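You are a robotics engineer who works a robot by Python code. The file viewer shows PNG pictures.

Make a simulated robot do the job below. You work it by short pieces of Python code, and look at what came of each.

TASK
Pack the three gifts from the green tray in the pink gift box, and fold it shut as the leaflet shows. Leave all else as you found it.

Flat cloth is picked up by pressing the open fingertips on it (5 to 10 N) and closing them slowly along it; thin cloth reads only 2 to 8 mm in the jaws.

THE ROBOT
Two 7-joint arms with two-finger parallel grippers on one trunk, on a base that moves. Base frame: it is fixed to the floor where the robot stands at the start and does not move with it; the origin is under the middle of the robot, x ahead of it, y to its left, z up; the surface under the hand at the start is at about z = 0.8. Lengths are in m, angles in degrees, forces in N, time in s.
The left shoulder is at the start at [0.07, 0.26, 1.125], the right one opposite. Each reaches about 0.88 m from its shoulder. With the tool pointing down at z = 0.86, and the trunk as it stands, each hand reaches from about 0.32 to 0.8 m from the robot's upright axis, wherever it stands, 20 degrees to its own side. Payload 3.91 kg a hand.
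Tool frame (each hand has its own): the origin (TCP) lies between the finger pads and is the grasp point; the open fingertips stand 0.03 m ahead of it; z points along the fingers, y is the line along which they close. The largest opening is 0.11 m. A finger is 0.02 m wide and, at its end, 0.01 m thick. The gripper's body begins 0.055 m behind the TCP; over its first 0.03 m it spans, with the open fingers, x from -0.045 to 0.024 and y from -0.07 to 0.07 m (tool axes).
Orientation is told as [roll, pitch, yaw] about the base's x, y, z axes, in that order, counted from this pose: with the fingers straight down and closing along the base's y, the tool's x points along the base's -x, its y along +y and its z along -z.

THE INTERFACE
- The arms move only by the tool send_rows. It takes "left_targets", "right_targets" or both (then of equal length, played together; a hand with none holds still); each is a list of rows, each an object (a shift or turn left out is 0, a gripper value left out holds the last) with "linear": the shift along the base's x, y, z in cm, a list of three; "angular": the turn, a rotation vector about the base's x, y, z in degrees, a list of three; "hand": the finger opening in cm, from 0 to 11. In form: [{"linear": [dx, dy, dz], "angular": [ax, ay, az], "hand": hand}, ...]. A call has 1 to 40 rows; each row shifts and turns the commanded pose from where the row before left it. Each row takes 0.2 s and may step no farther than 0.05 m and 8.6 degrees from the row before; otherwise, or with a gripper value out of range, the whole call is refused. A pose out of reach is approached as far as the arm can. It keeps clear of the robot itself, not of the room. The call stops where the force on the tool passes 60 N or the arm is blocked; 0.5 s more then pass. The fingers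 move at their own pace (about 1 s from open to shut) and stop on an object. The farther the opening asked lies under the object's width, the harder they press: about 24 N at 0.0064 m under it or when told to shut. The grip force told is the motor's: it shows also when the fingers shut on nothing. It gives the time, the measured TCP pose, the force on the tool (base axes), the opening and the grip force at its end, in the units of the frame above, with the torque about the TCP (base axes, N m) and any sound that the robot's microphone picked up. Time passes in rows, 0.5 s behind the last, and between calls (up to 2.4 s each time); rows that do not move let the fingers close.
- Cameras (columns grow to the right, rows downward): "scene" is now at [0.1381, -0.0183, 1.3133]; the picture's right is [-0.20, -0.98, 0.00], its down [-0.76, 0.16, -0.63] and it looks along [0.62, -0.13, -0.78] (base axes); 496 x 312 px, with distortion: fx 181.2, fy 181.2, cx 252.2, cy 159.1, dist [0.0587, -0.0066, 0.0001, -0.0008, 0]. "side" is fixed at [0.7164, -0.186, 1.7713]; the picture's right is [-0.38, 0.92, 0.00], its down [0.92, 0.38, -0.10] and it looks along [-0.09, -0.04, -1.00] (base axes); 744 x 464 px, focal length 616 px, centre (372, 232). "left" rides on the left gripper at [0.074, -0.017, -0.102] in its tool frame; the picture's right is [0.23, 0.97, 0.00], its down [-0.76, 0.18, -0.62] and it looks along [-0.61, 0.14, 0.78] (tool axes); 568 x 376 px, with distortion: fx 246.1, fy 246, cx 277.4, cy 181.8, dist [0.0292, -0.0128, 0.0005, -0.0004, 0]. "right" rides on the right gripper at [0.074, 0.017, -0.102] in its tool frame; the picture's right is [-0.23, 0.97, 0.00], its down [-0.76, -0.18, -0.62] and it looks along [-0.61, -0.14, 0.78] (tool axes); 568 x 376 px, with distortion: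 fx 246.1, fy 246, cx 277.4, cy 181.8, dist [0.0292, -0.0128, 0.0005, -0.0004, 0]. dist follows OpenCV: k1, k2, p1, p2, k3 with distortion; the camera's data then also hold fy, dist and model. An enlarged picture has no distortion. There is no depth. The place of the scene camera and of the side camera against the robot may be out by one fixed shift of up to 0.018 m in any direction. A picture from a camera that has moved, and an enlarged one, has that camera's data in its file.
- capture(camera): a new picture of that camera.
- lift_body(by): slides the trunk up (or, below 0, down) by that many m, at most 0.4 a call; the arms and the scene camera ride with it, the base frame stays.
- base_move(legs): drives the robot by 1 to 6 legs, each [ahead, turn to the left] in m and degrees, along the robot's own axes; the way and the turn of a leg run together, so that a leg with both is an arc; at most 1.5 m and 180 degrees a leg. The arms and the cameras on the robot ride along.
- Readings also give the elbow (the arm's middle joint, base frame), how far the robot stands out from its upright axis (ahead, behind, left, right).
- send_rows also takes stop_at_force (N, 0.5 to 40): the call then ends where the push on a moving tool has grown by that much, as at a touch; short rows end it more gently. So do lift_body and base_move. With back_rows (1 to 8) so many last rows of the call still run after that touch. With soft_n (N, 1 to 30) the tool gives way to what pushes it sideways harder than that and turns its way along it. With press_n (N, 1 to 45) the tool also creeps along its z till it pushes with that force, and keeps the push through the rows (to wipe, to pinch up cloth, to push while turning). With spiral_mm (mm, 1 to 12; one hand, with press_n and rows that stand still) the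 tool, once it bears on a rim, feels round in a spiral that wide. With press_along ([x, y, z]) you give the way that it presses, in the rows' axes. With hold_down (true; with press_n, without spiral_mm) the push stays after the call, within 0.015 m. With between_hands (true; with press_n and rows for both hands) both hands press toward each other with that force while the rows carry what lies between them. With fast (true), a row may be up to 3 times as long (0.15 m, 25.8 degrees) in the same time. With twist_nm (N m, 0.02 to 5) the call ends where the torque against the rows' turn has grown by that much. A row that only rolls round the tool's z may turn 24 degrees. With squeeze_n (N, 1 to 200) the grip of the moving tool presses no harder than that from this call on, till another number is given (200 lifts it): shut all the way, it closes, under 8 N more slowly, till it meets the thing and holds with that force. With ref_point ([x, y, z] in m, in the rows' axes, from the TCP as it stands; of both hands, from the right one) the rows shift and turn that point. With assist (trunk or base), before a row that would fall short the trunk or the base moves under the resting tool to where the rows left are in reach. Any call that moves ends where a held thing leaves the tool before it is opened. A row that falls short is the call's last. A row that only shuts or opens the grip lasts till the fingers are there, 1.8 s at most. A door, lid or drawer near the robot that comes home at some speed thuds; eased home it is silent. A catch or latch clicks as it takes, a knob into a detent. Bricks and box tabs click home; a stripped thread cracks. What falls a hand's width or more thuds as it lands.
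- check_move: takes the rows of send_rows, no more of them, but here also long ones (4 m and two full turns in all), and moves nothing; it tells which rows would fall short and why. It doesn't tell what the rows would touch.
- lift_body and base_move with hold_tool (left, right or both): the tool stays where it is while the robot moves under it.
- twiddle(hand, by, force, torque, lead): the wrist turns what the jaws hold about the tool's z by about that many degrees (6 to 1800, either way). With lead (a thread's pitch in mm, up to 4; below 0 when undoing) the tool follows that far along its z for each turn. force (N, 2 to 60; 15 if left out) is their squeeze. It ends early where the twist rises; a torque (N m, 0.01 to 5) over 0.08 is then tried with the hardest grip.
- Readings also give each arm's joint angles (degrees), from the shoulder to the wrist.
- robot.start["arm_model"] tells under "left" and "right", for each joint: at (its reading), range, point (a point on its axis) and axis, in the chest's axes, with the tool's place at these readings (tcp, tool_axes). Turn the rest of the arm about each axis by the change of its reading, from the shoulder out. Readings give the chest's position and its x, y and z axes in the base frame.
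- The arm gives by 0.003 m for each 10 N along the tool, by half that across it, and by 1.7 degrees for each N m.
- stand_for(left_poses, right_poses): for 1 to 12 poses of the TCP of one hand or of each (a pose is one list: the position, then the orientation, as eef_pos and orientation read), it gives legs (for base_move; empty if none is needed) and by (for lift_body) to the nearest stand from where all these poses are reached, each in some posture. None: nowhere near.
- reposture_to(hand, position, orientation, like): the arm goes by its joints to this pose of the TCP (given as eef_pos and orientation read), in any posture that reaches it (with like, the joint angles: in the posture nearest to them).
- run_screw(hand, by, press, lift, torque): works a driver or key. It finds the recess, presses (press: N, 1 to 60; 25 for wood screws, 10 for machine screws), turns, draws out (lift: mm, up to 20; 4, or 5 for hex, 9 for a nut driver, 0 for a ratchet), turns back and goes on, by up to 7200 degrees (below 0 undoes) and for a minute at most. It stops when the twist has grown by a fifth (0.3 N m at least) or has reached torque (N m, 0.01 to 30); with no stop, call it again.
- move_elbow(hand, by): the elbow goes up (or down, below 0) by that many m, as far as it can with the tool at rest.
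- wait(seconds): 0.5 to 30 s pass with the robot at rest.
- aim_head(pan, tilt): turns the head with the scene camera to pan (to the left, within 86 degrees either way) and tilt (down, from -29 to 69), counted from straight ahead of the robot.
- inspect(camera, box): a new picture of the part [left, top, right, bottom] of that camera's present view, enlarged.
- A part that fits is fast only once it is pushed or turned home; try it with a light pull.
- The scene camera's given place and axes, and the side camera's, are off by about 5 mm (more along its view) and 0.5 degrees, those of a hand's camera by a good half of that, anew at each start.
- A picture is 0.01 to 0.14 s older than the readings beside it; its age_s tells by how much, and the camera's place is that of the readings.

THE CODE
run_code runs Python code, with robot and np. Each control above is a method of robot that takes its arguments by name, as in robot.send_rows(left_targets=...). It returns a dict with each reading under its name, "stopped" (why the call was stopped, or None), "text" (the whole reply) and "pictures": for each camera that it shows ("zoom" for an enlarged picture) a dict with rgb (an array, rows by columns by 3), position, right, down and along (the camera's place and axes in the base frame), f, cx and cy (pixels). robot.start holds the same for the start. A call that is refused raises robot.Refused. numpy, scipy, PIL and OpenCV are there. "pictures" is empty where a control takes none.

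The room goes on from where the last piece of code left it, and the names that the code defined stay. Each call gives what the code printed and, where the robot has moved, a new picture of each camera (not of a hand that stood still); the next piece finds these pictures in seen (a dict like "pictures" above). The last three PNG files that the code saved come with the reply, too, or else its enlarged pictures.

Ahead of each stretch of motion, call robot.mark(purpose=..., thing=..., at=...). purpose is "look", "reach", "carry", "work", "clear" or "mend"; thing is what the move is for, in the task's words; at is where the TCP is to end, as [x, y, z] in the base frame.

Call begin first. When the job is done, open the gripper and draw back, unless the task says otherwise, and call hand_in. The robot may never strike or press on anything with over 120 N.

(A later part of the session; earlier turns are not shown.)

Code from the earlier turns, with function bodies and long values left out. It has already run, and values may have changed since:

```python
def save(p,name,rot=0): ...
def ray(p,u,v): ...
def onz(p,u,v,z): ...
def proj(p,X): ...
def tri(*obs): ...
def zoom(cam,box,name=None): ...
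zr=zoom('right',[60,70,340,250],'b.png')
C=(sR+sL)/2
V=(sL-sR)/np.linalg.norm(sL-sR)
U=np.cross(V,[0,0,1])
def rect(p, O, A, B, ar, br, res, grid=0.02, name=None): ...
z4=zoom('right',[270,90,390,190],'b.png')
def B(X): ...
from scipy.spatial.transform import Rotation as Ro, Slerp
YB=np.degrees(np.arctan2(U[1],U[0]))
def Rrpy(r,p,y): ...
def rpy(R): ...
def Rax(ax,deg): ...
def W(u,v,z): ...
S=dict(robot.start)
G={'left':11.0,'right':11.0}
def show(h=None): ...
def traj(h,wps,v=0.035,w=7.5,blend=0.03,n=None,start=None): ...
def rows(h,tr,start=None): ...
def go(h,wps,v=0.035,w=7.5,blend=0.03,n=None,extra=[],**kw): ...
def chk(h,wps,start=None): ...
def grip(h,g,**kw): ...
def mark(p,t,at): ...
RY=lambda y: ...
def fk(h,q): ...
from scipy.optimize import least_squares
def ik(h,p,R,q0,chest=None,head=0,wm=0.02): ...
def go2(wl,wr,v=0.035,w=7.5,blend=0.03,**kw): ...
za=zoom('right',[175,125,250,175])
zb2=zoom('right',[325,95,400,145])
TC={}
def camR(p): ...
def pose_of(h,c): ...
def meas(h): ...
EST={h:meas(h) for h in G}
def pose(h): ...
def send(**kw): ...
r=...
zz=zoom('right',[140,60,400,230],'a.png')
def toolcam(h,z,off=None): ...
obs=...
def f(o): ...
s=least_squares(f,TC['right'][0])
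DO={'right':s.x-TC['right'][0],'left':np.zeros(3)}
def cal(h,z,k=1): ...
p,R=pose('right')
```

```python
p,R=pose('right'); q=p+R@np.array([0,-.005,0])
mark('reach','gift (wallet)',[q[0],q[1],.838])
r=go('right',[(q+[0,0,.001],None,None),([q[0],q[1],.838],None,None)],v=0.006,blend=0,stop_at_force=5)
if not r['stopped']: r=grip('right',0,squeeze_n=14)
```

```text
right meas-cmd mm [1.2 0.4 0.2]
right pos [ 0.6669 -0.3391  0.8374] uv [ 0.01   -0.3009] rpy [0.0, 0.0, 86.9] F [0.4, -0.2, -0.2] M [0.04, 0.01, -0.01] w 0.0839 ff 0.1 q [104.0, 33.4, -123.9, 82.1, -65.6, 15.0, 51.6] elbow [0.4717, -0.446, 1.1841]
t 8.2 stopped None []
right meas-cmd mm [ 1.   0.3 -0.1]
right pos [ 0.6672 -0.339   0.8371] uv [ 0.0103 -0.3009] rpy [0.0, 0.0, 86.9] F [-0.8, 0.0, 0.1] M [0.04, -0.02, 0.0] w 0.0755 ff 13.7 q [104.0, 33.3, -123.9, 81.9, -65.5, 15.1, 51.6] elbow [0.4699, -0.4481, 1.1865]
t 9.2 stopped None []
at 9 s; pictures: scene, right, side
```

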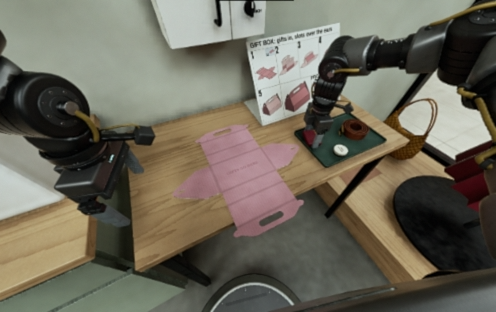

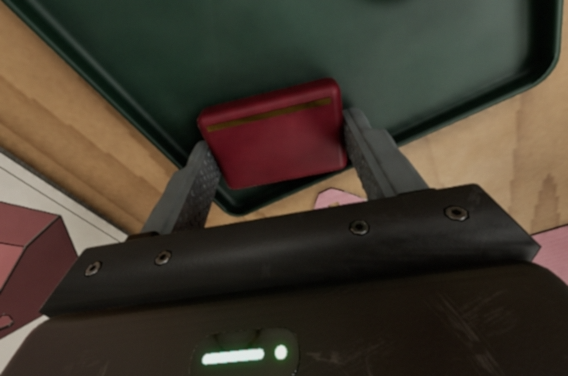

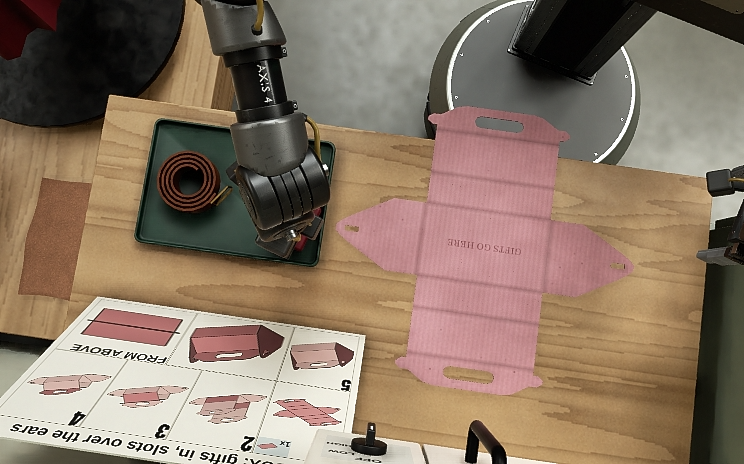

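```python
p,R=pose('right'); T=W(.0285,.047,.836)
mark('carry','gift (wallet)',T)
r=go('right',[(p+[0,0,.05],None,None),(T+[0,0,.04],RY(YB),None),(T+[0,0,.010],None,None)],blend=0.025)
zz=cal('right',zoom('right',[60,20,480,260],'a.png'))
C0=C.copy(); C0[2]=0.801
rect(zz,C0,V,U,(-0.12,0.12),(-0.08,0.10),0.0003,grid=0.01,name='b.png')
rect(zz,C0+[0,0,.029],V,U,(-0.02,0.12),(-0.04,0.10),0.0003,grid=0.01,name='c.png')
```

```text
right meas-cmd mm [-1.9 -1.8  1. ]
right pos [0.5956 0.0009 0.8466] uv [0.0255 0.0462] rpy [0.1, 0.3, 14.7] F [-0.4, 0.6, -0.6] M [0.0, 0.01, 0.0] w 0.0755 ff 13.6 q [99.2, -2.3, -108.3, 82.4, -72.6, 11.8, 160.5] elbow [0.521, -0.2151, 1.177]
t 12.6 stopped None []
at 13 s; pictures: scene, right, side, a.png, b.png, c.png
```

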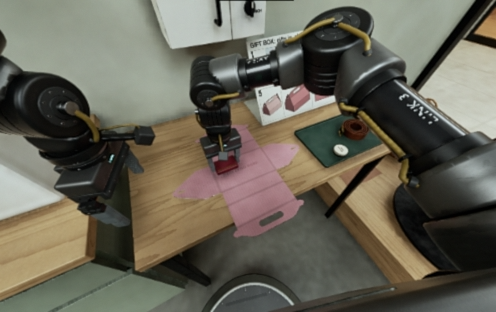

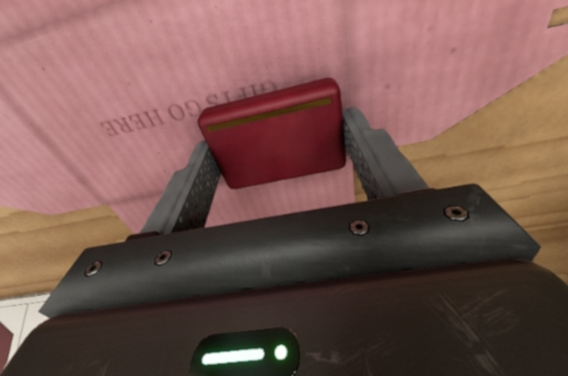

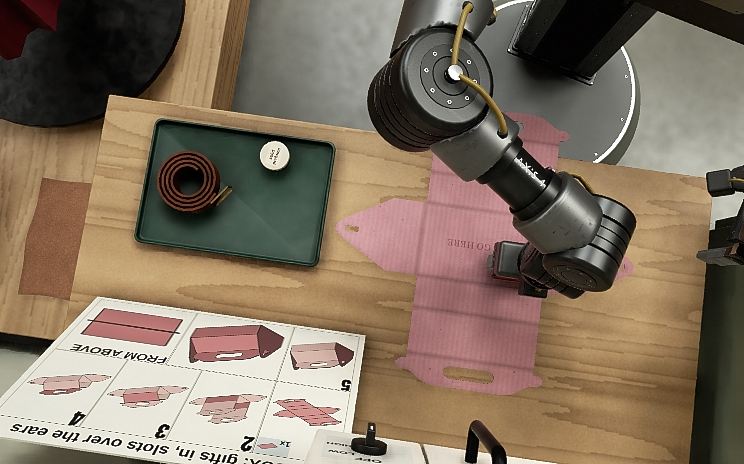

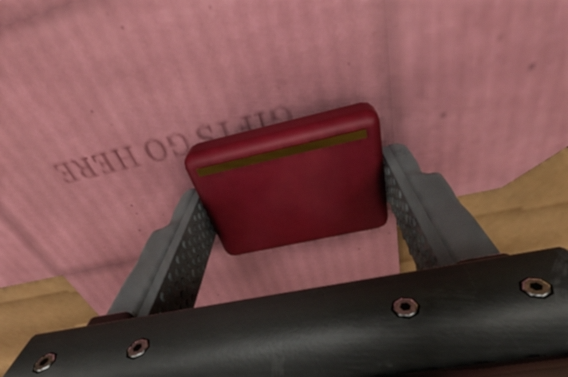

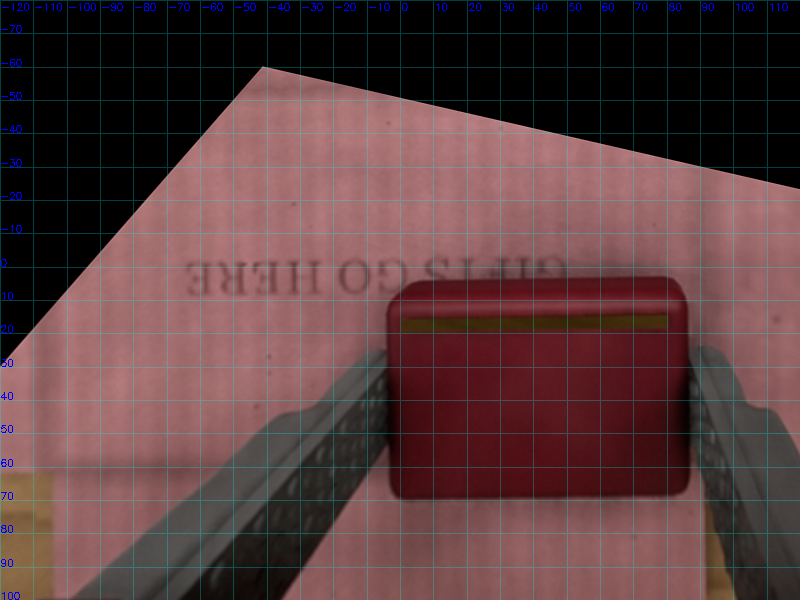

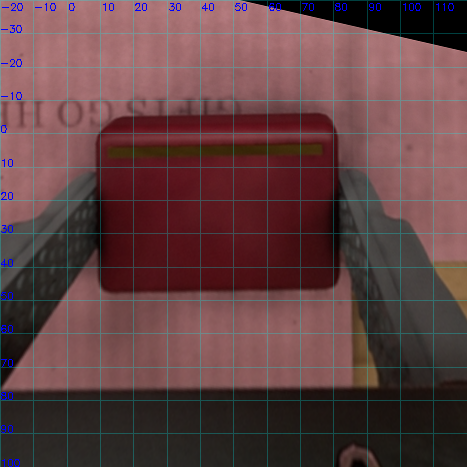

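```python
r=go('right',[(W(.028,.047,.829),RY(YB),None)],v=0.004,stop_at_force=3)
print(EST['right'][0])
```

```text
right meas-cmd mm [1.8 0.1 6.4]
right pos [0.5988 0.0031 0.8349] uv [0.0291 0.0475] rpy [0.0, 0.1, 14.2] F [-0.2, -0.5, 0.0] M [-0.02, -0.02, 0.0] w 0.0755 ff 13.6 q [97.9, -2.8, -108.8, 81.1, -72.2, 10.9, 160.3] elbow [0.5221, -0.2125, 1.1652]
t 14.4 stopped stopped in row 6 (right hand): the force on the tool changed by as much as was asked; the commanded pose now lies on the row's line, as far along as the tool got []
[0.5996 0.0024 0.8354]
at 14 s; pictures: scene, right, side
```

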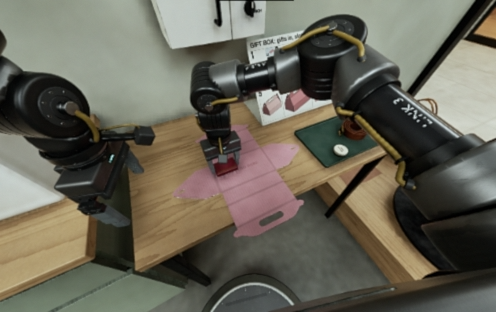

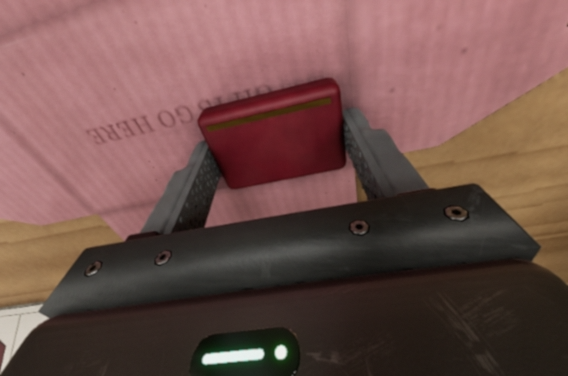

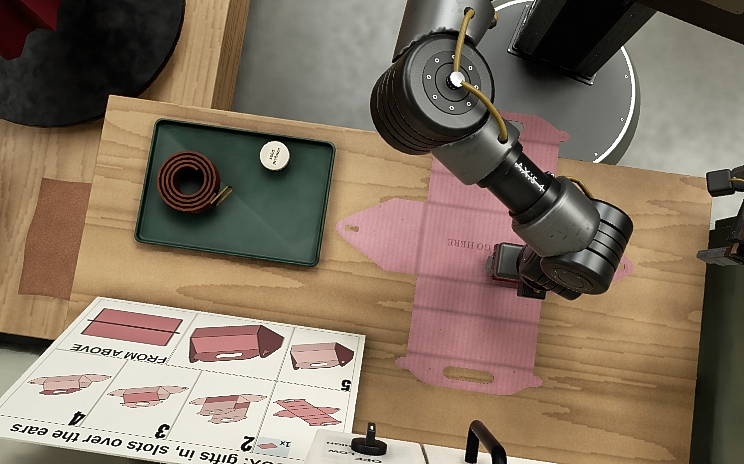

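```python
p,R=pose('right')
mark('clear','gift (wallet)',p+[0,0,.05]); r=grip('right',8.6)
T=W(-.090,-.352,.837); mark('reach','gift (perfume tin)',T)
r=go('right',[(p+[0,0,.05],None,None),(T+[0,0,.05],RY(YB+8),7.0),(T+[0,0,.026],None,None)],blend=0.025)
zz=cal('right',zoom('right',[20,20,440,260],'a.png'))
rect(zz,C0+[0,0,.021],V,U,(-0.54,-0.28),(-0.15,0.04),0.0003,grid=0.01,name='b.png')
rect(zz,C0+[0,0,.033],V,U,(-0.56,-0.38),(-0.10,0.04),0.0003,grid=0.01,name='c.png')
```

```text
right meas-cmd mm [-1.9  0.9  0.6]
right pos [0.5982 0.0039 0.8362] uv [0.0288 0.0484] rpy [0.0, 0.1, 14.2] F [-0.9, 0.1, -0.8] M [0.03, 0.01, -0.03] w 0.0865 ff 0.1 q [97.9, -2.9, -108.8, 81.3, -72.3, 10.8, 160.5] elbow [0.5221, -0.2125, 1.1652]
t 14.9 stopped None []
right meas-cmd mm [-0.2 -0.5 -1.4]
right pos [ 0.583  -0.4136  0.8615] uv [-0.0898 -0.3522] rpy [0.2, 0.3, 22.3] F [-0.8, -0.6, -0.3] M [-0.01, 0.0, 0.01] w 0.0694 ff 0.1 q [110.7, 50.8, -124.1, 100.4, -70.4, 9.8, 115.1] elbow [0.3937, -0.5388, 1.2003]
t 18.7 stopped None []
at 19 s; pictures: scene, right, side, a.png, b.png, c.png
```

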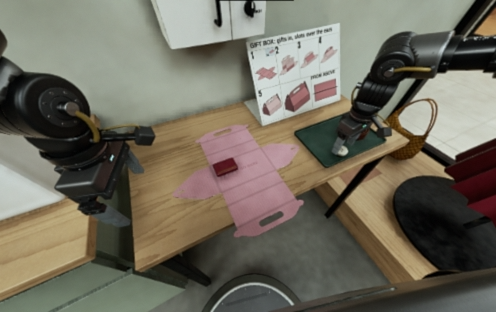

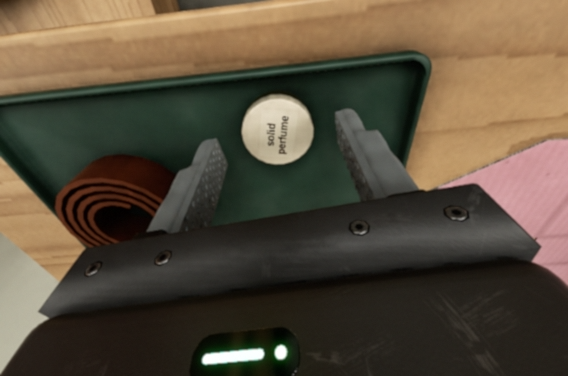

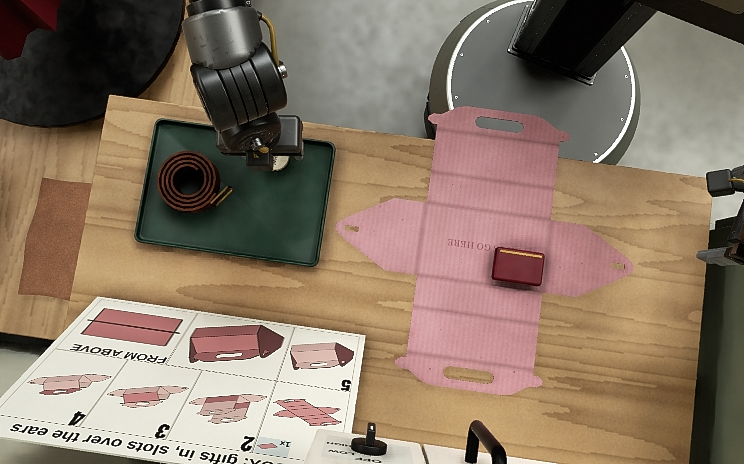

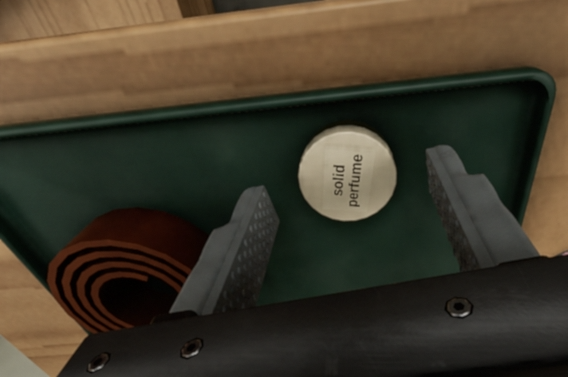

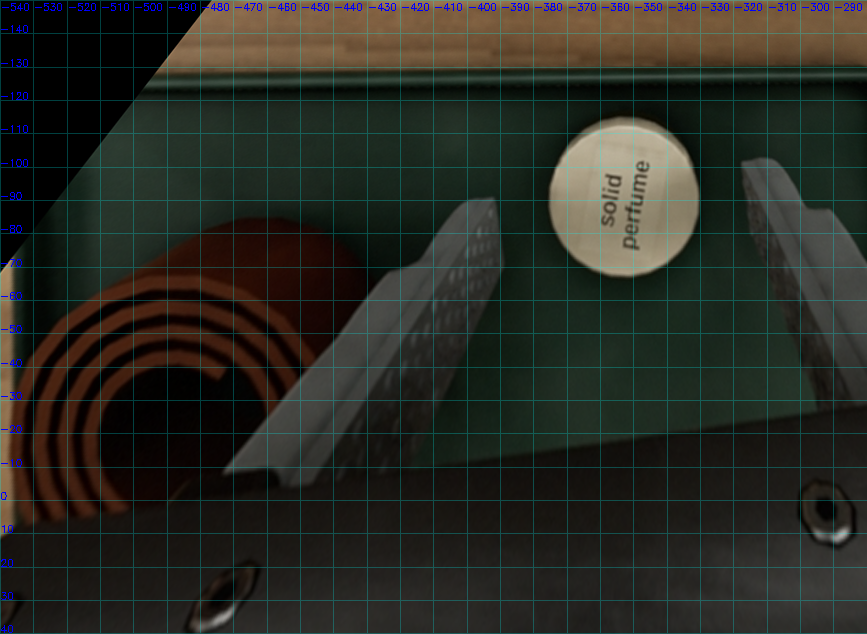

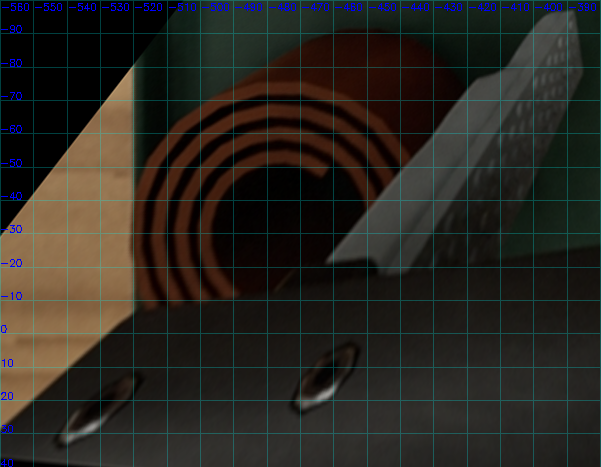

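```python
r=go('right',[(W(-.090,-.353,.837),None,None)],v=0.012)
r=grip('right',0,squeeze_n=12)
p,R=pose('right'); T=W(-.0265,.050,.835)
if 0.038<S['right_gripper_width']<0.05:
    mark('carry','gift (perfume tin)',T)
    r=go('right',[(p+[0,0,.05],None,None),(T+[0,0,.055],RY(YB+5),None),(T+[0,0,.024],None,None)],blend=0.02)
zz=cal('right',zoom('right',[60,20,480,260],'a.png'))
rect(zz,C0,V,U,(-0.06,0.12),(-0.08,0.08),0.0003,grid=0.01,name='b.png')
rect(zz,C0+[0,0,.018],V,U,(-0.02,0.12),(-0.08,0.08),0.0003,grid=0.01,name='c.png')
```

```text
right meas-cmd mm [ 2.3 -1.  -1.8]
right pos [ 0.5851 -0.4156  0.835 ] uv [-0.0882 -0.3546] rpy [0.2, 0.2, 22.3] F [0.0, -0.6, -0.8] M [0.01, 0.02, 0.01] w 0.0694 ff 0.1 q [107.2, 50.6, -124.2, 99.0, -68.0, 7.7, 114.5] elbow [0.3997, -0.535, 1.1831]
t 20.1 stopped None []
right meas-cmd mm [ 0.1  0.6 -0.6]
right pos [ 0.5835 -0.4141  0.8349] uv [-0.0894 -0.3528] rpy [0.2, 0.3, 22.7] F [0.7, -0.7, 0.1] M [0.02, -0.01, -0.02] w 0.0444 ff 10.5 q [107.1, 50.5, -124.1, 99.1, -68.1, 7.8, 114.1] elbow [0.4023, -0.5349, 1.1853]
t 21.8 stopped None []
right meas-cmd mm [ 1.2  0.5 -0.2]
right pos [ 0.5453 -0.0075  0.8591] uv [-0.0253  0.0505] rpy [0.2, -0.1, 19.5] F [0.3, 0.9, 0.5] M [-0.03, 0.0, 0.02] w 0.0444 ff 10.2 q [102.9, 0.3, -108.8, 98.3, -69.4, 10.1, 168.3] elbow [0.5152, -0.2312, 1.1971]
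t 25.5 stopped None []
at 25 s; pictures: scene, right, side, a.png, b.png, c.png
```

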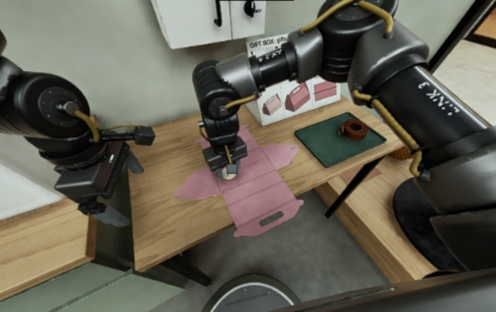

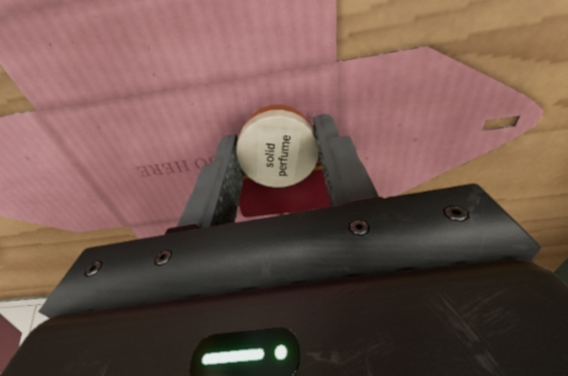

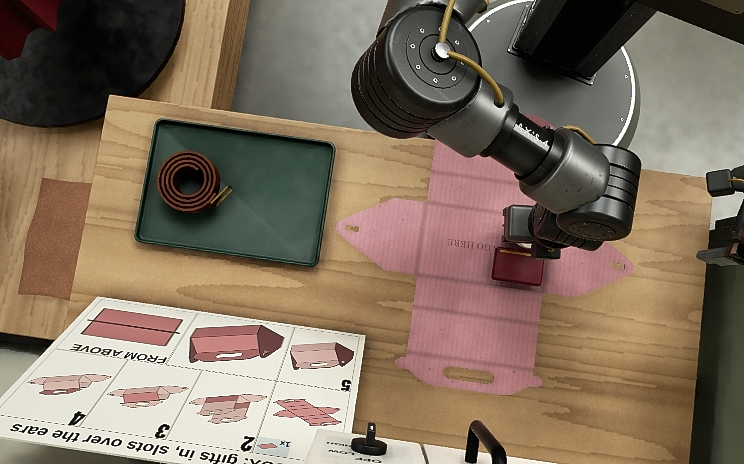

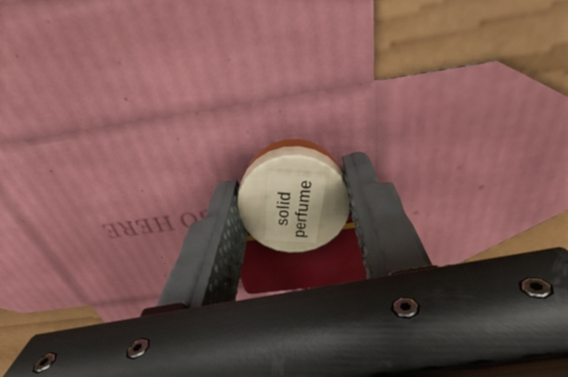

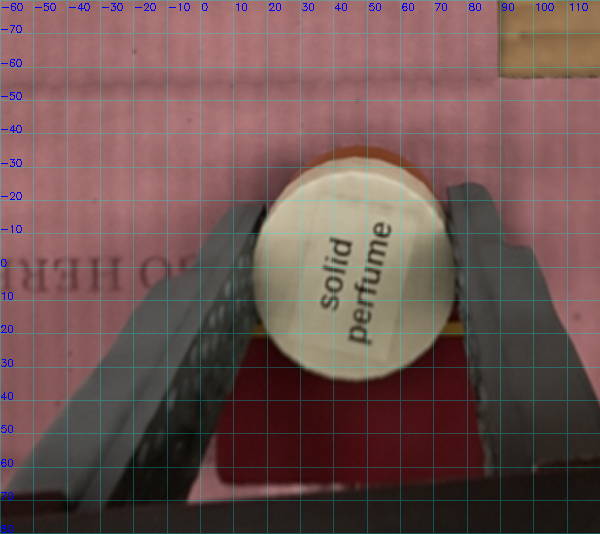

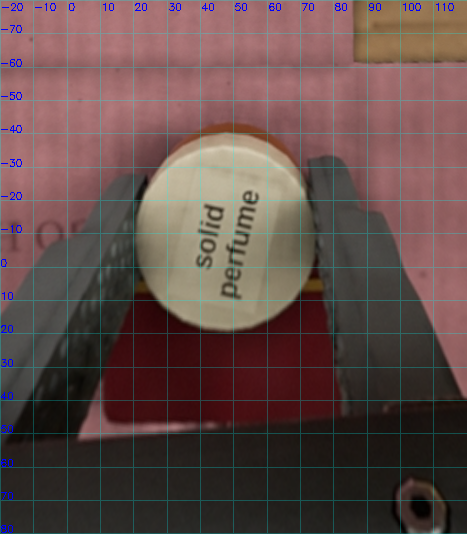

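```python
r=go('right',[(W(-.030,.050,.853),None,None),(W(-.030,.050,.828),None,None)],v=0.005,blend=0.002,stop_at_force=3)
print(EST['right'][0])
zz=cal('right',zoom('right',[60,20,480,260]))
rect(zz,C0,V,U,(-0.06,0.12),(-0.08,0.08),0.0003,grid=0.01,name='b.png')
```

```text
right meas-cmd mm [-0.4  0.9  5.8]
right pos [ 0.5403 -0.0086  0.8341] uv [-0.0304  0.0507] rpy [0.2, -0.1, 19.5] F [0.7, 0.0, 0.8] M [0.0, 0.0, -0.02] w 0.0444 ff 10.1 q [99.9, 0.2, -109.9, 98.4, -68.7, 6.9, 168.4] elbow [0.5193, -0.2296, 1.1793]
t 27.8 stopped stopped in row 9 (right hand): the force on the tool changed by as much as was asked; the commanded pose now lies on the row's line, as far along as the tool got []
[ 0.5405 -0.0083  0.8338]
at 28 s; pictures: scene, right, side, b.png
```

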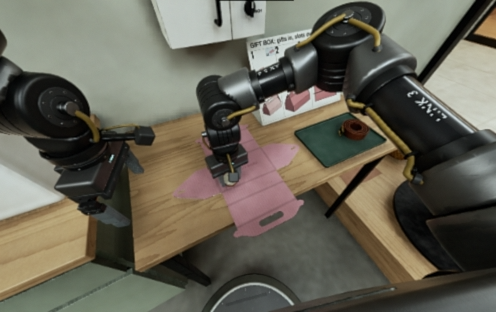

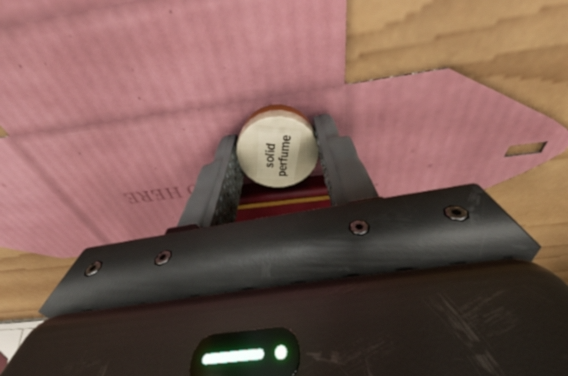

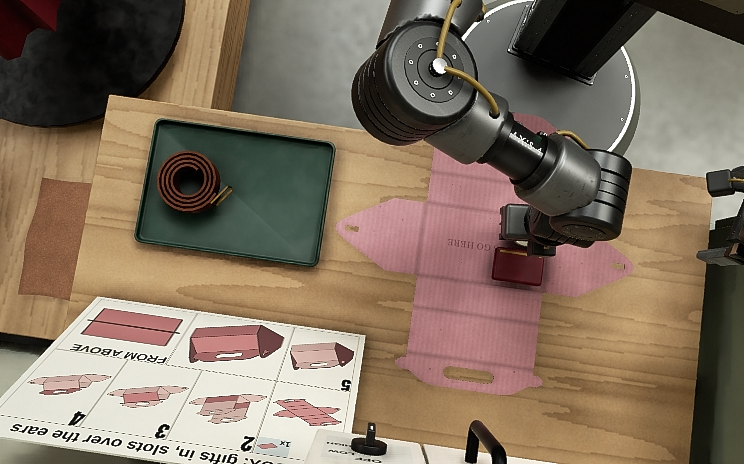

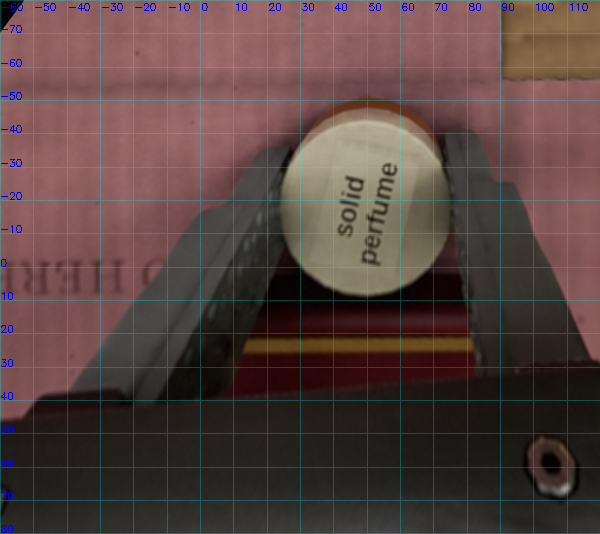

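```python
p,R=pose('right')
mark('clear','gift (perfume tin)',p+[0,0,.05]); r=grip('right',5.6)
T=W(-.030,-.477,.840); mark('reach','gift (belt)',T)
r=go('right',[(p+[0,0,.055],None,None),(T+[0,0,.06],RY(YB+45),11.0),(T+[0,0,.034],None,None)],blend=0.025)
zz=cal('right',zoom('right',[80,20,480,270],'a.png'))
p,R=pose('right')
rect(zz,np.array([p[0],p[1],.834]),R[:,1],-R[:,0],(-0.09,0.09),(-0.08,0.08),0.0003,grid=0.01,name='c.png')
```

```text
right meas-cmd mm [ 0.1 -0.1 -0.2]
right pos [ 0.5404 -0.0087  0.8339] uv [-0.0304  0.0506] rpy [0.2, -0.1, 19.5] F [-0.2, -0.2, -0.1] M [0.0, -0.02, -0.03] w 0.0566 ff 0.1 q [99.9, 0.2, -109.9, 98.4, -68.6, 6.9, 168.4] elbow [0.5193, -0.2296, 1.1793]
t 28.6 stopped None []
right meas-cmd mm [-1.5 -0.3 -1.8]
right pos [ 0.6708 -0.5198  0.8716] uv [-0.0311 -0.4769] rpy [-0.2, -0.1, 59.6] F [0.4, 0.2, -0.5] M [0.02, -0.03, 0.0] w 0.1095 ff 0.0 q [107.0, 42.7, -130.9, 60.8, -69.9, 24.7, 48.6] elbow [0.4314, -0.4967, 1.1906]
t 33.1 stopped None []
at 33 s; pictures: scene, right, side, a.png, c.png
```

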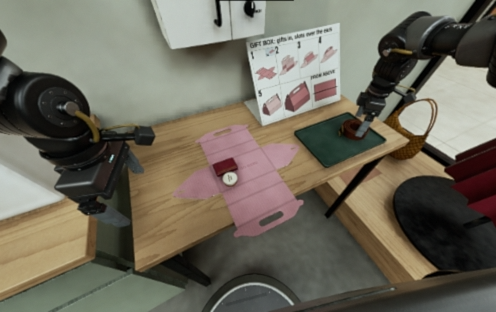

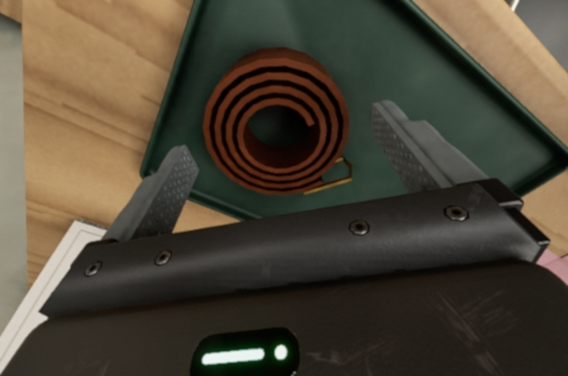

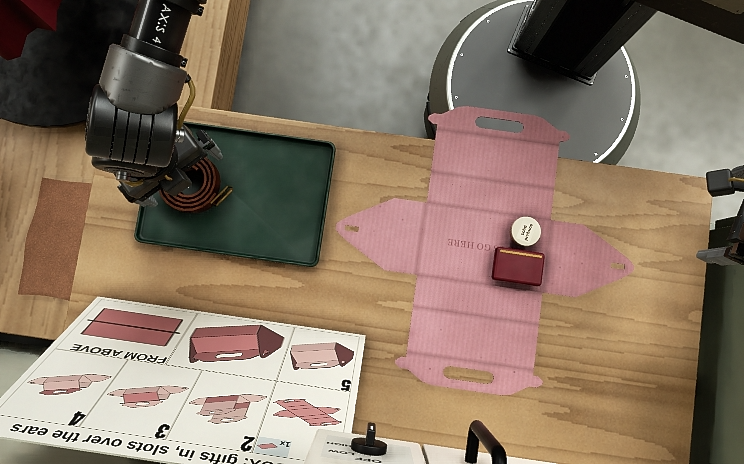

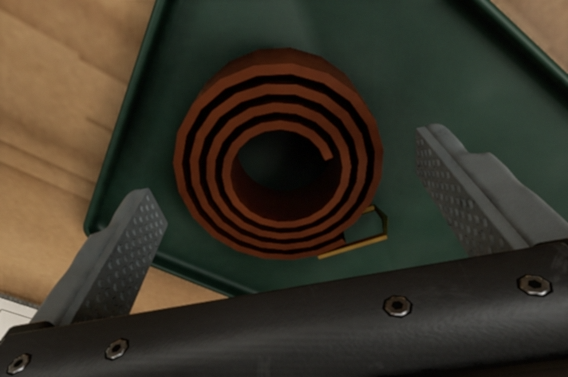

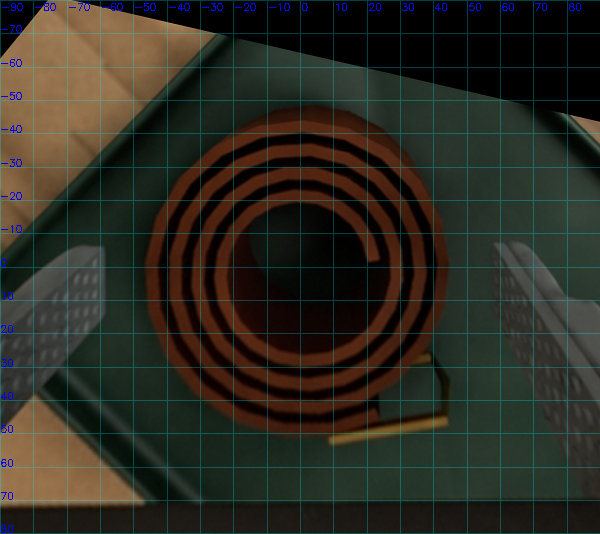

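```python
p,R=pose('right'); q=p+R@np.array([-.002,-.001,0]); q[2]=.841
r=go('right',[(q,None,None)],v=0.012)
r=grip('right',0,squeeze_n=16)
p,R=pose('right'); T=W(.002,-.051,.838)
if 0.08<S['right_gripper_width']<0.1:
    mark('carry','gift (belt)',T)
    r=go('right',[(p+[0,0,.05],None,None),(T+[0,0,.045],RY(YB+90),None),(T+[0,0,.018],None,None)],blend=0.02)
zz=cal('right',zoom('right',[60,10,480,270],'a.png'))
rect(zz,C0,V,U,(-0.14,0.10),(-0.12,0.12),0.0003,grid=0.01,name='b.png')
```

```text
right meas-cmd mm [-0.6 -1.6 -0.2]
right pos [ 0.6731 -0.5199  0.8409] uv [-0.0289 -0.4775] rpy [-0.2, -0.2, 59.6] F [-0.1, 0.0, -0.6] M [0.01, -0.01, -0.01] w 0.1095 ff 0.1 q [103.0, 42.5, -129.9, 59.5, -67.0, 23.5, 49.1] elbow [0.4384, -0.4991, 1.1706]
t 34.5 stopped None []
right meas-cmd mm [-0.4 -1.2 -0.3]
right pos [ 0.673  -0.5201  0.8407] uv [-0.0291 -0.4777] rpy [-0.1, -0.2, 59.6] F [0.5, -0.3, 0.3] M [0.0, 0.0, 0.01] w 0.0923 ff 14.1 q [103.0, 42.4, -130.0, 59.4, -67.1, 23.7, 49.0] elbow [0.4384, -0.4991, 1.1706]
t 36.2 stopped None []
right meas-cmd mm [-2.1  0.7  1.1]
right pos [ 0.5948 -0.0977  0.8568] uv [ 0.0002 -0.0491] rpy [0.1, 0.2, 104.4] F [-0.1, -0.2, -1.0] M [0.03, 0.03, 0.01] w 0.0923 ff 13.7 q [104.1, 11.4, -114.0, 97.0, -67.6, 11.2, 70.6] elbow [0.5103, -0.3053, 1.2045]
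t 40.8 stopped None []
at 41 s; pictures: scene, right, side, a.png, b.png
```

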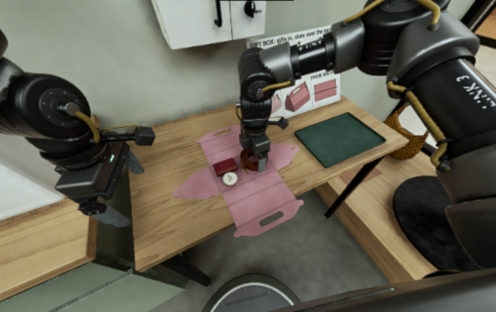

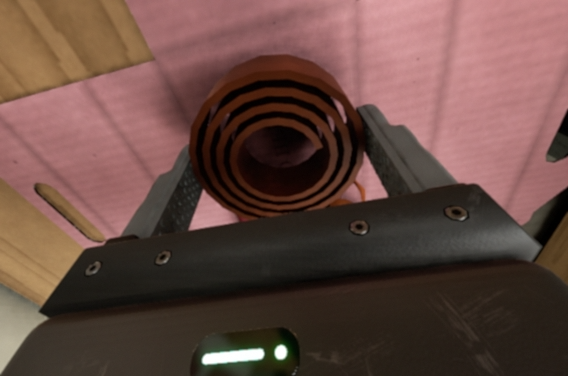

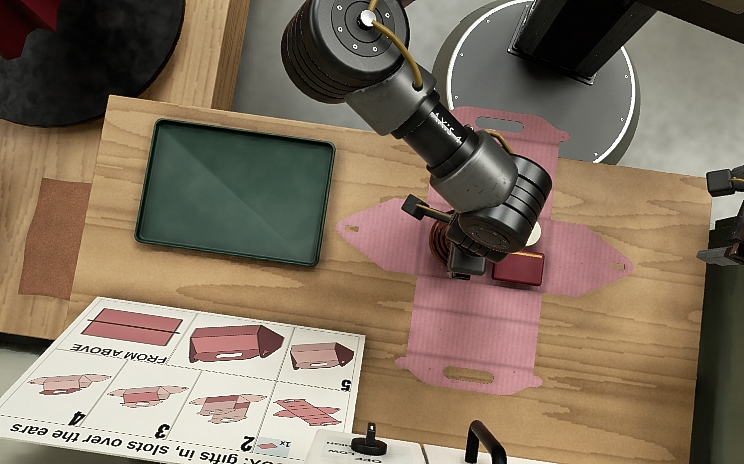

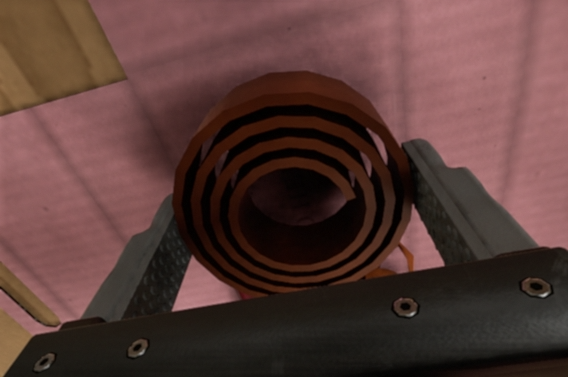

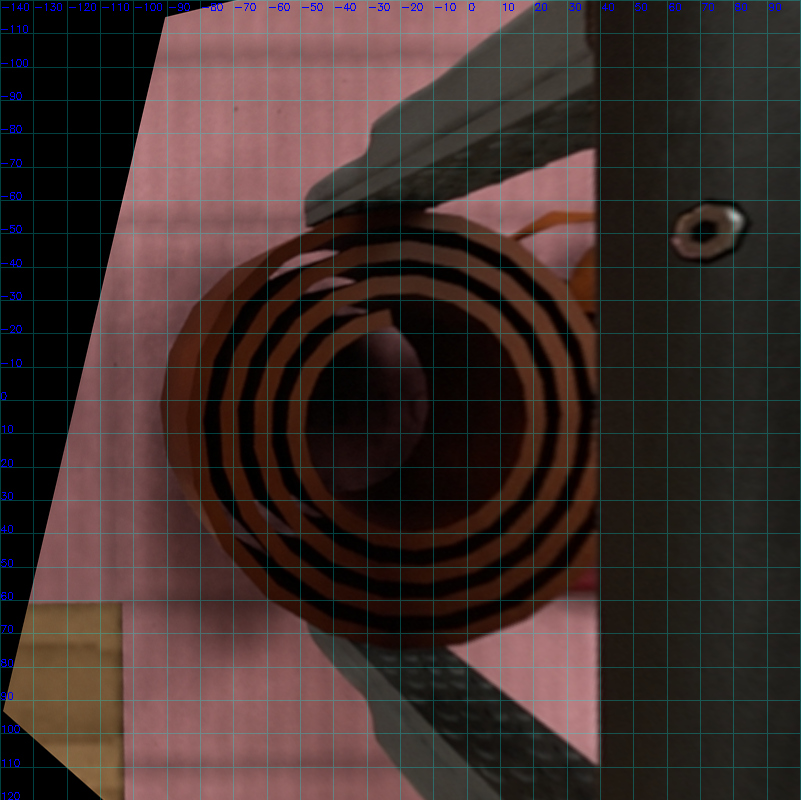

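```python
r=go('right',[(W(.0035,-.0495,.848),None,None),(W(.0035,-.0495,.832),None,None)],v=0.005,blend=0.002,stop_at_force=3.5)
print(EST['right'][0])
zz=cal('right',zoom('right',[0,10,480,300]))
rect(zz,C0,V,U,(-0.14,0.10),(-0.12,0.24),0.0004,grid=0.01,name='b.png')
z1=zoom('side',[390,170,570,310],'a.png')
```

```text
right meas-cmd mm [0.8 0.4 6.1]
right pos [ 0.5993 -0.0967  0.8369] uv [ 0.0048 -0.0493] rpy [0.1, 0.2, 104.4] F [0.9, 0.7, -1.6] M [-0.02, 0.01, 0.0] w 0.0922 ff 14.2 q [101.9, 10.7, -114.7, 95.0, -66.9, 9.7, 69.5] elbow [0.516, -0.3014, 1.1897]
t 42.6 stopped stopped in row 7 (right hand): the force on the tool changed by as much as was asked; the commanded pose now lies on the row's line, as far along as the tool got []
[ 0.5989 -0.0969  0.8381]
at 43 s; pictures: scene, right, side, b.png, a.png
```

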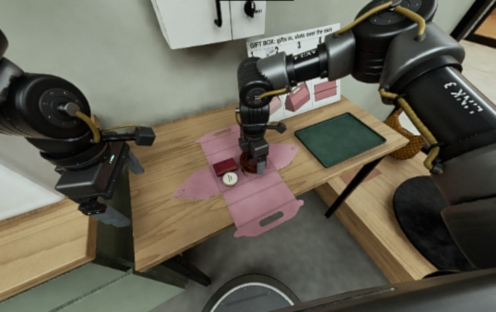

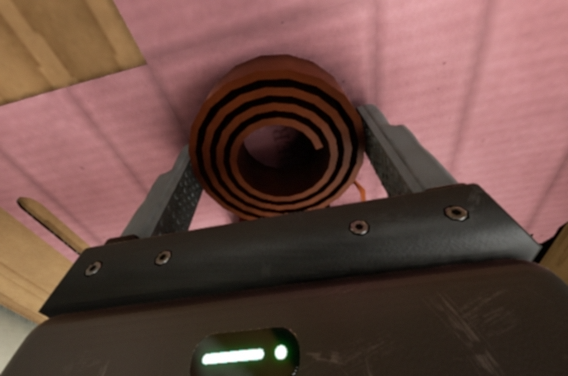

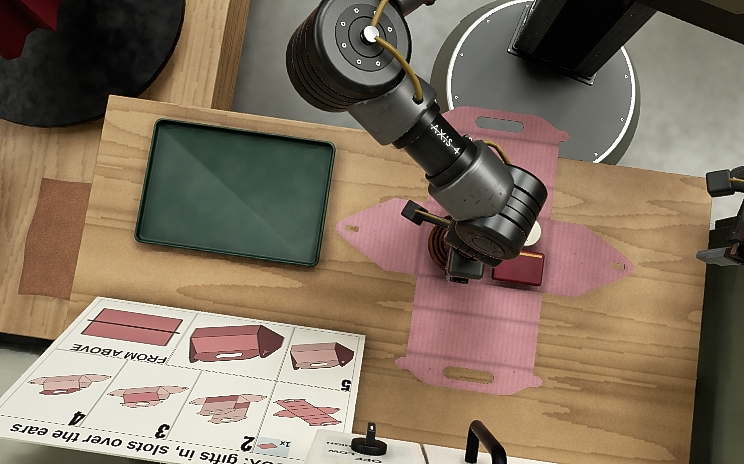

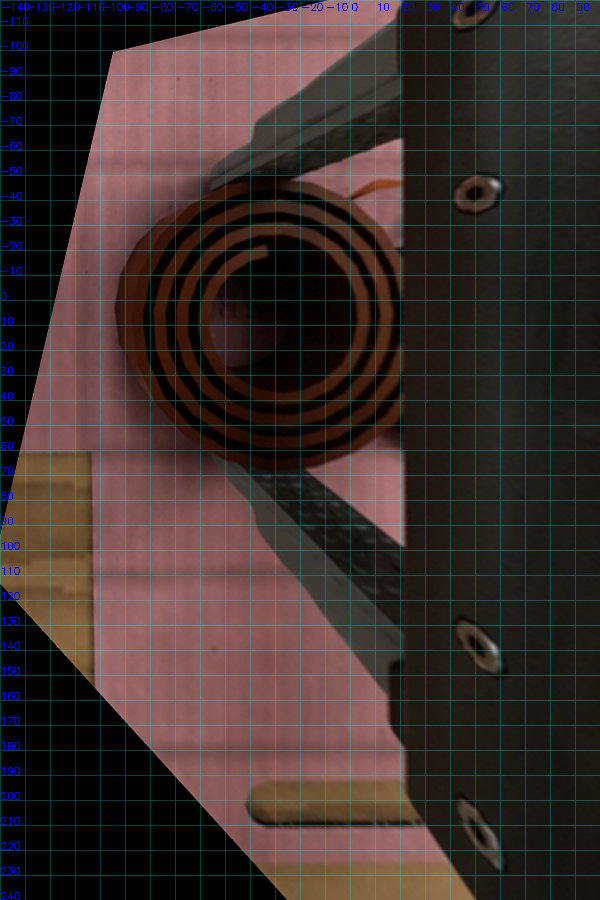

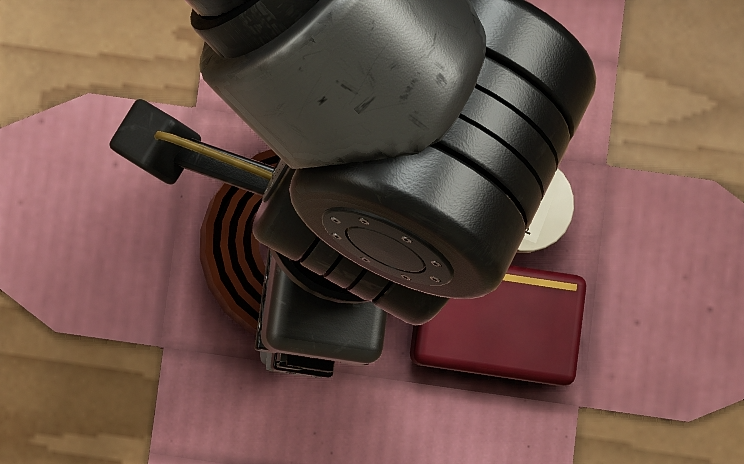

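```python
p,R=pose('right')
mark('clear','gift (belt)',p+[0,0,.04]); r=grip('right',10.4)
T=W(.115,-.005,.831); mark('reach','gift box',T)
r=go('right',[(p+[0,0,.042],None,None),(T+[0,0,.042],RY(YB+90),2.4),(T+[0,0,.007],None,None)],v=0.022,blend=0.015)
r=go('right',[(T+[0,0,-.006],None,None)],v=0.002,stop_at_force=3)
print(EST['right'][0])
z1=zoom('side',[390,170,570,310],'a.png')
zz=cal('right',zoom('right',[60,60,400,280]))
rect(zz,C0,V,U,(-0.08,0.08),(0.06,0.24),0.0003,grid=0.01,name='b.png')
```

```text
right meas-cmd mm [ 0.1  0.  -0.2]
right pos [ 0.5994 -0.0967  0.8367] uv [ 0.0049 -0.0493] rpy [0.1, 0.2, 104.4] F [-0.6, -0.1, 0.5] M [0.0, 0.01, -0.02] w 0.1043 ff 0.0 q [101.8, 10.6, -114.7, 94.9, -66.8, 9.7, 69.5] elbow [0.5169, -0.2986, 1.1908]
t 43.4 stopped None []
right meas-cmd mm [-0.4 -0.3 -0.1]
right pos [ 0.6953 -0.0267  0.8373] uv [ 0.1152 -0.0053] rpy [-0.2, 0.3, 104.4] F [0.2, -1.1, 0.0] M [0.02, -0.03, -0.01] w 0.0385 ff 0.0 q [98.7, -8.1, -121.3, 54.6, -67.5, 25.1, 51.1] elbow [0.5165, -0.1785, 1.1653]
t 46.3 stopped None []
right meas-cmd mm [-0.4  1.6  7.8]
right pos [ 0.6949 -0.0254  0.8331] uv [ 0.1151 -0.004 ] rpy [-0.2, 0.3, 104.4] F [-0.5, -0.3, 0.8] M [-0.01, 0.02, -0.01] w 0.0236 ff 0.5 q [98.0, -8.3, -121.4, 54.2, -67.2, 24.8, 51.0] elbow [0.5146, -0.179, 1.1621]
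t 48.2 stopped stopped in row 7 (right hand): the force on the tool changed by as much as was asked; the commanded pose now lies on the row's line, as far along as the tool got []
[ 0.6947 -0.0248  0.8328]
at 48 s; pictures: scene, right, side, a.png, b.png
```

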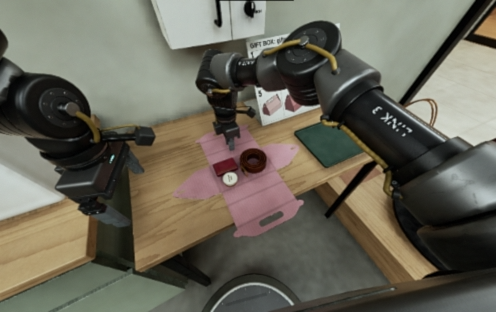

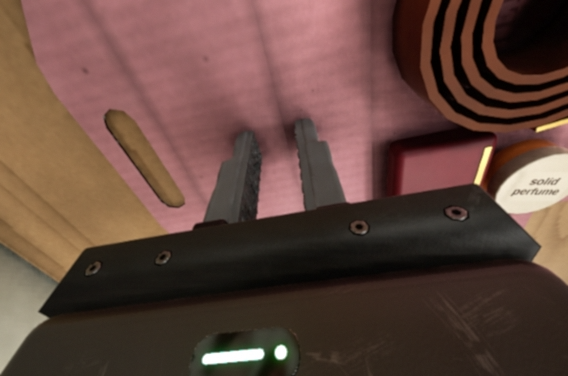

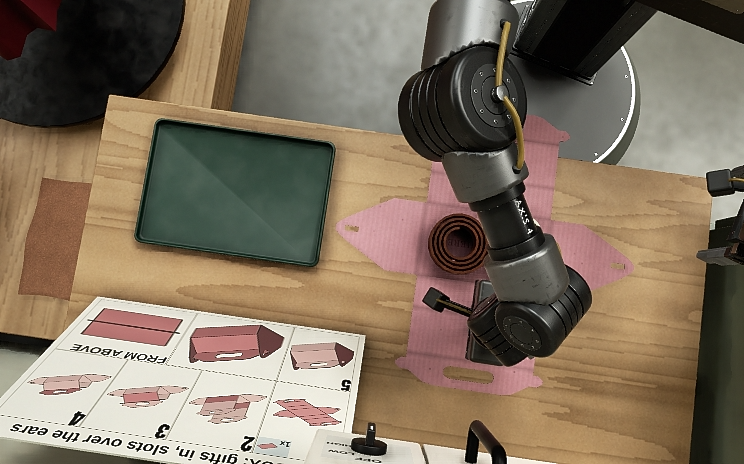

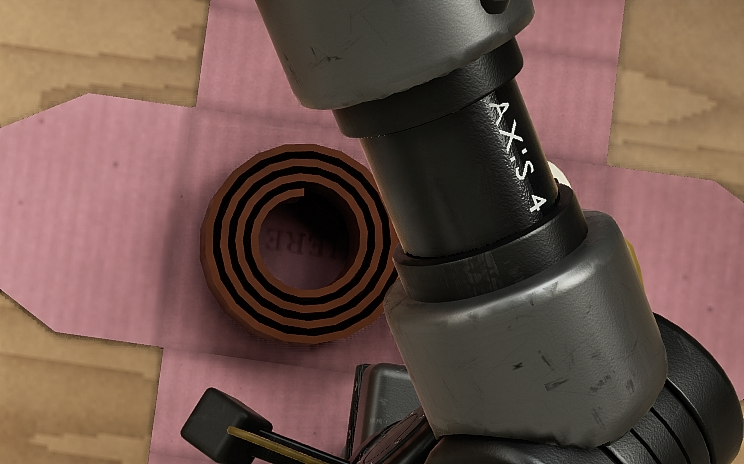

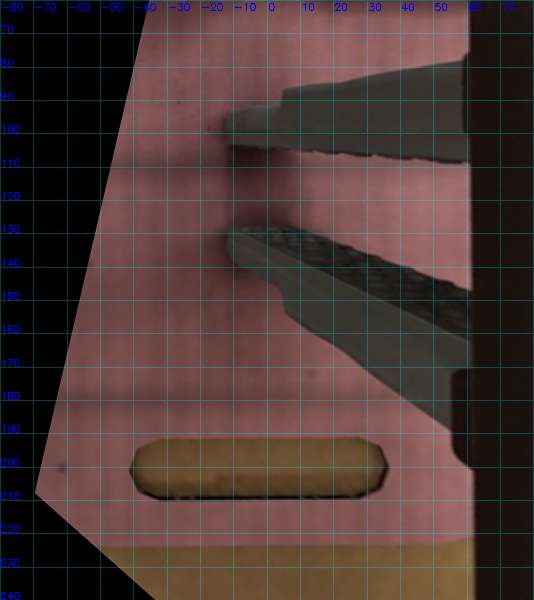

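```python
p,R=pose('right'); T=p-0.075*U
mark('work','gift box',T)
rs=[{}]*2+rows('right',traj('right',[(T,None,None)],v=0.008))
r=send(right_targets=rs,press_n=5); show('right'); print(r['text'][-500:])
zz=cal('right',zoom('right',[60,60,400,280]))
C0[2]=.802
rect(zz,C0,V,U,(-0.08,0.08),(-0.02,0.18),0.0003,grid=0.01,name='b.png')
```

```text
right meas-cmd mm [-0.3 -1.9 -0.2]
right pos [ 0.6219 -0.0456  0.8325] uv [ 0.0394 -0.0054] rpy [-0.3, 0.2, 104.5] F [3.5, 1.4, 5.2] M [0.03, -0.03, -0.02] w 0.0223 ff 0.0 q [99.0, 2.6, -112.6, 82.4, -69.1, 11.4, 65.9] elbow [0.5237, -0.2484, 1.1739]
t 51.5 stopped None []
]
right_gripper_width: 0.0223
right_finger_force: 0.0
right_joint angles: [99.0, 2.6, -112.6, 82.4, -69.1, 11.4, 65.9]
right_elbow: [0.5237, -0.2484, 1.1739]
right joints allow a turn about the tool's z of: [110.0, -250.0]
trunk travel left (down, up): [-0.635, 0.305]
robot x, y, heading: [0.0765, -0.002, -0.2]
stands out: [0.607, 0.284, 0.5, 0.329]
chest position: [0.0748, 0.0005, 1.1243]
chest axes: [[1.0, 0.0017, 0.0], [-0.0017, 1.0, -0.0003], [0.0, 0.0003, 1.0]]
head pan, tilt: [-11.7, 50.9]
at 51 s; pictures: scene, right, side, b.png
```

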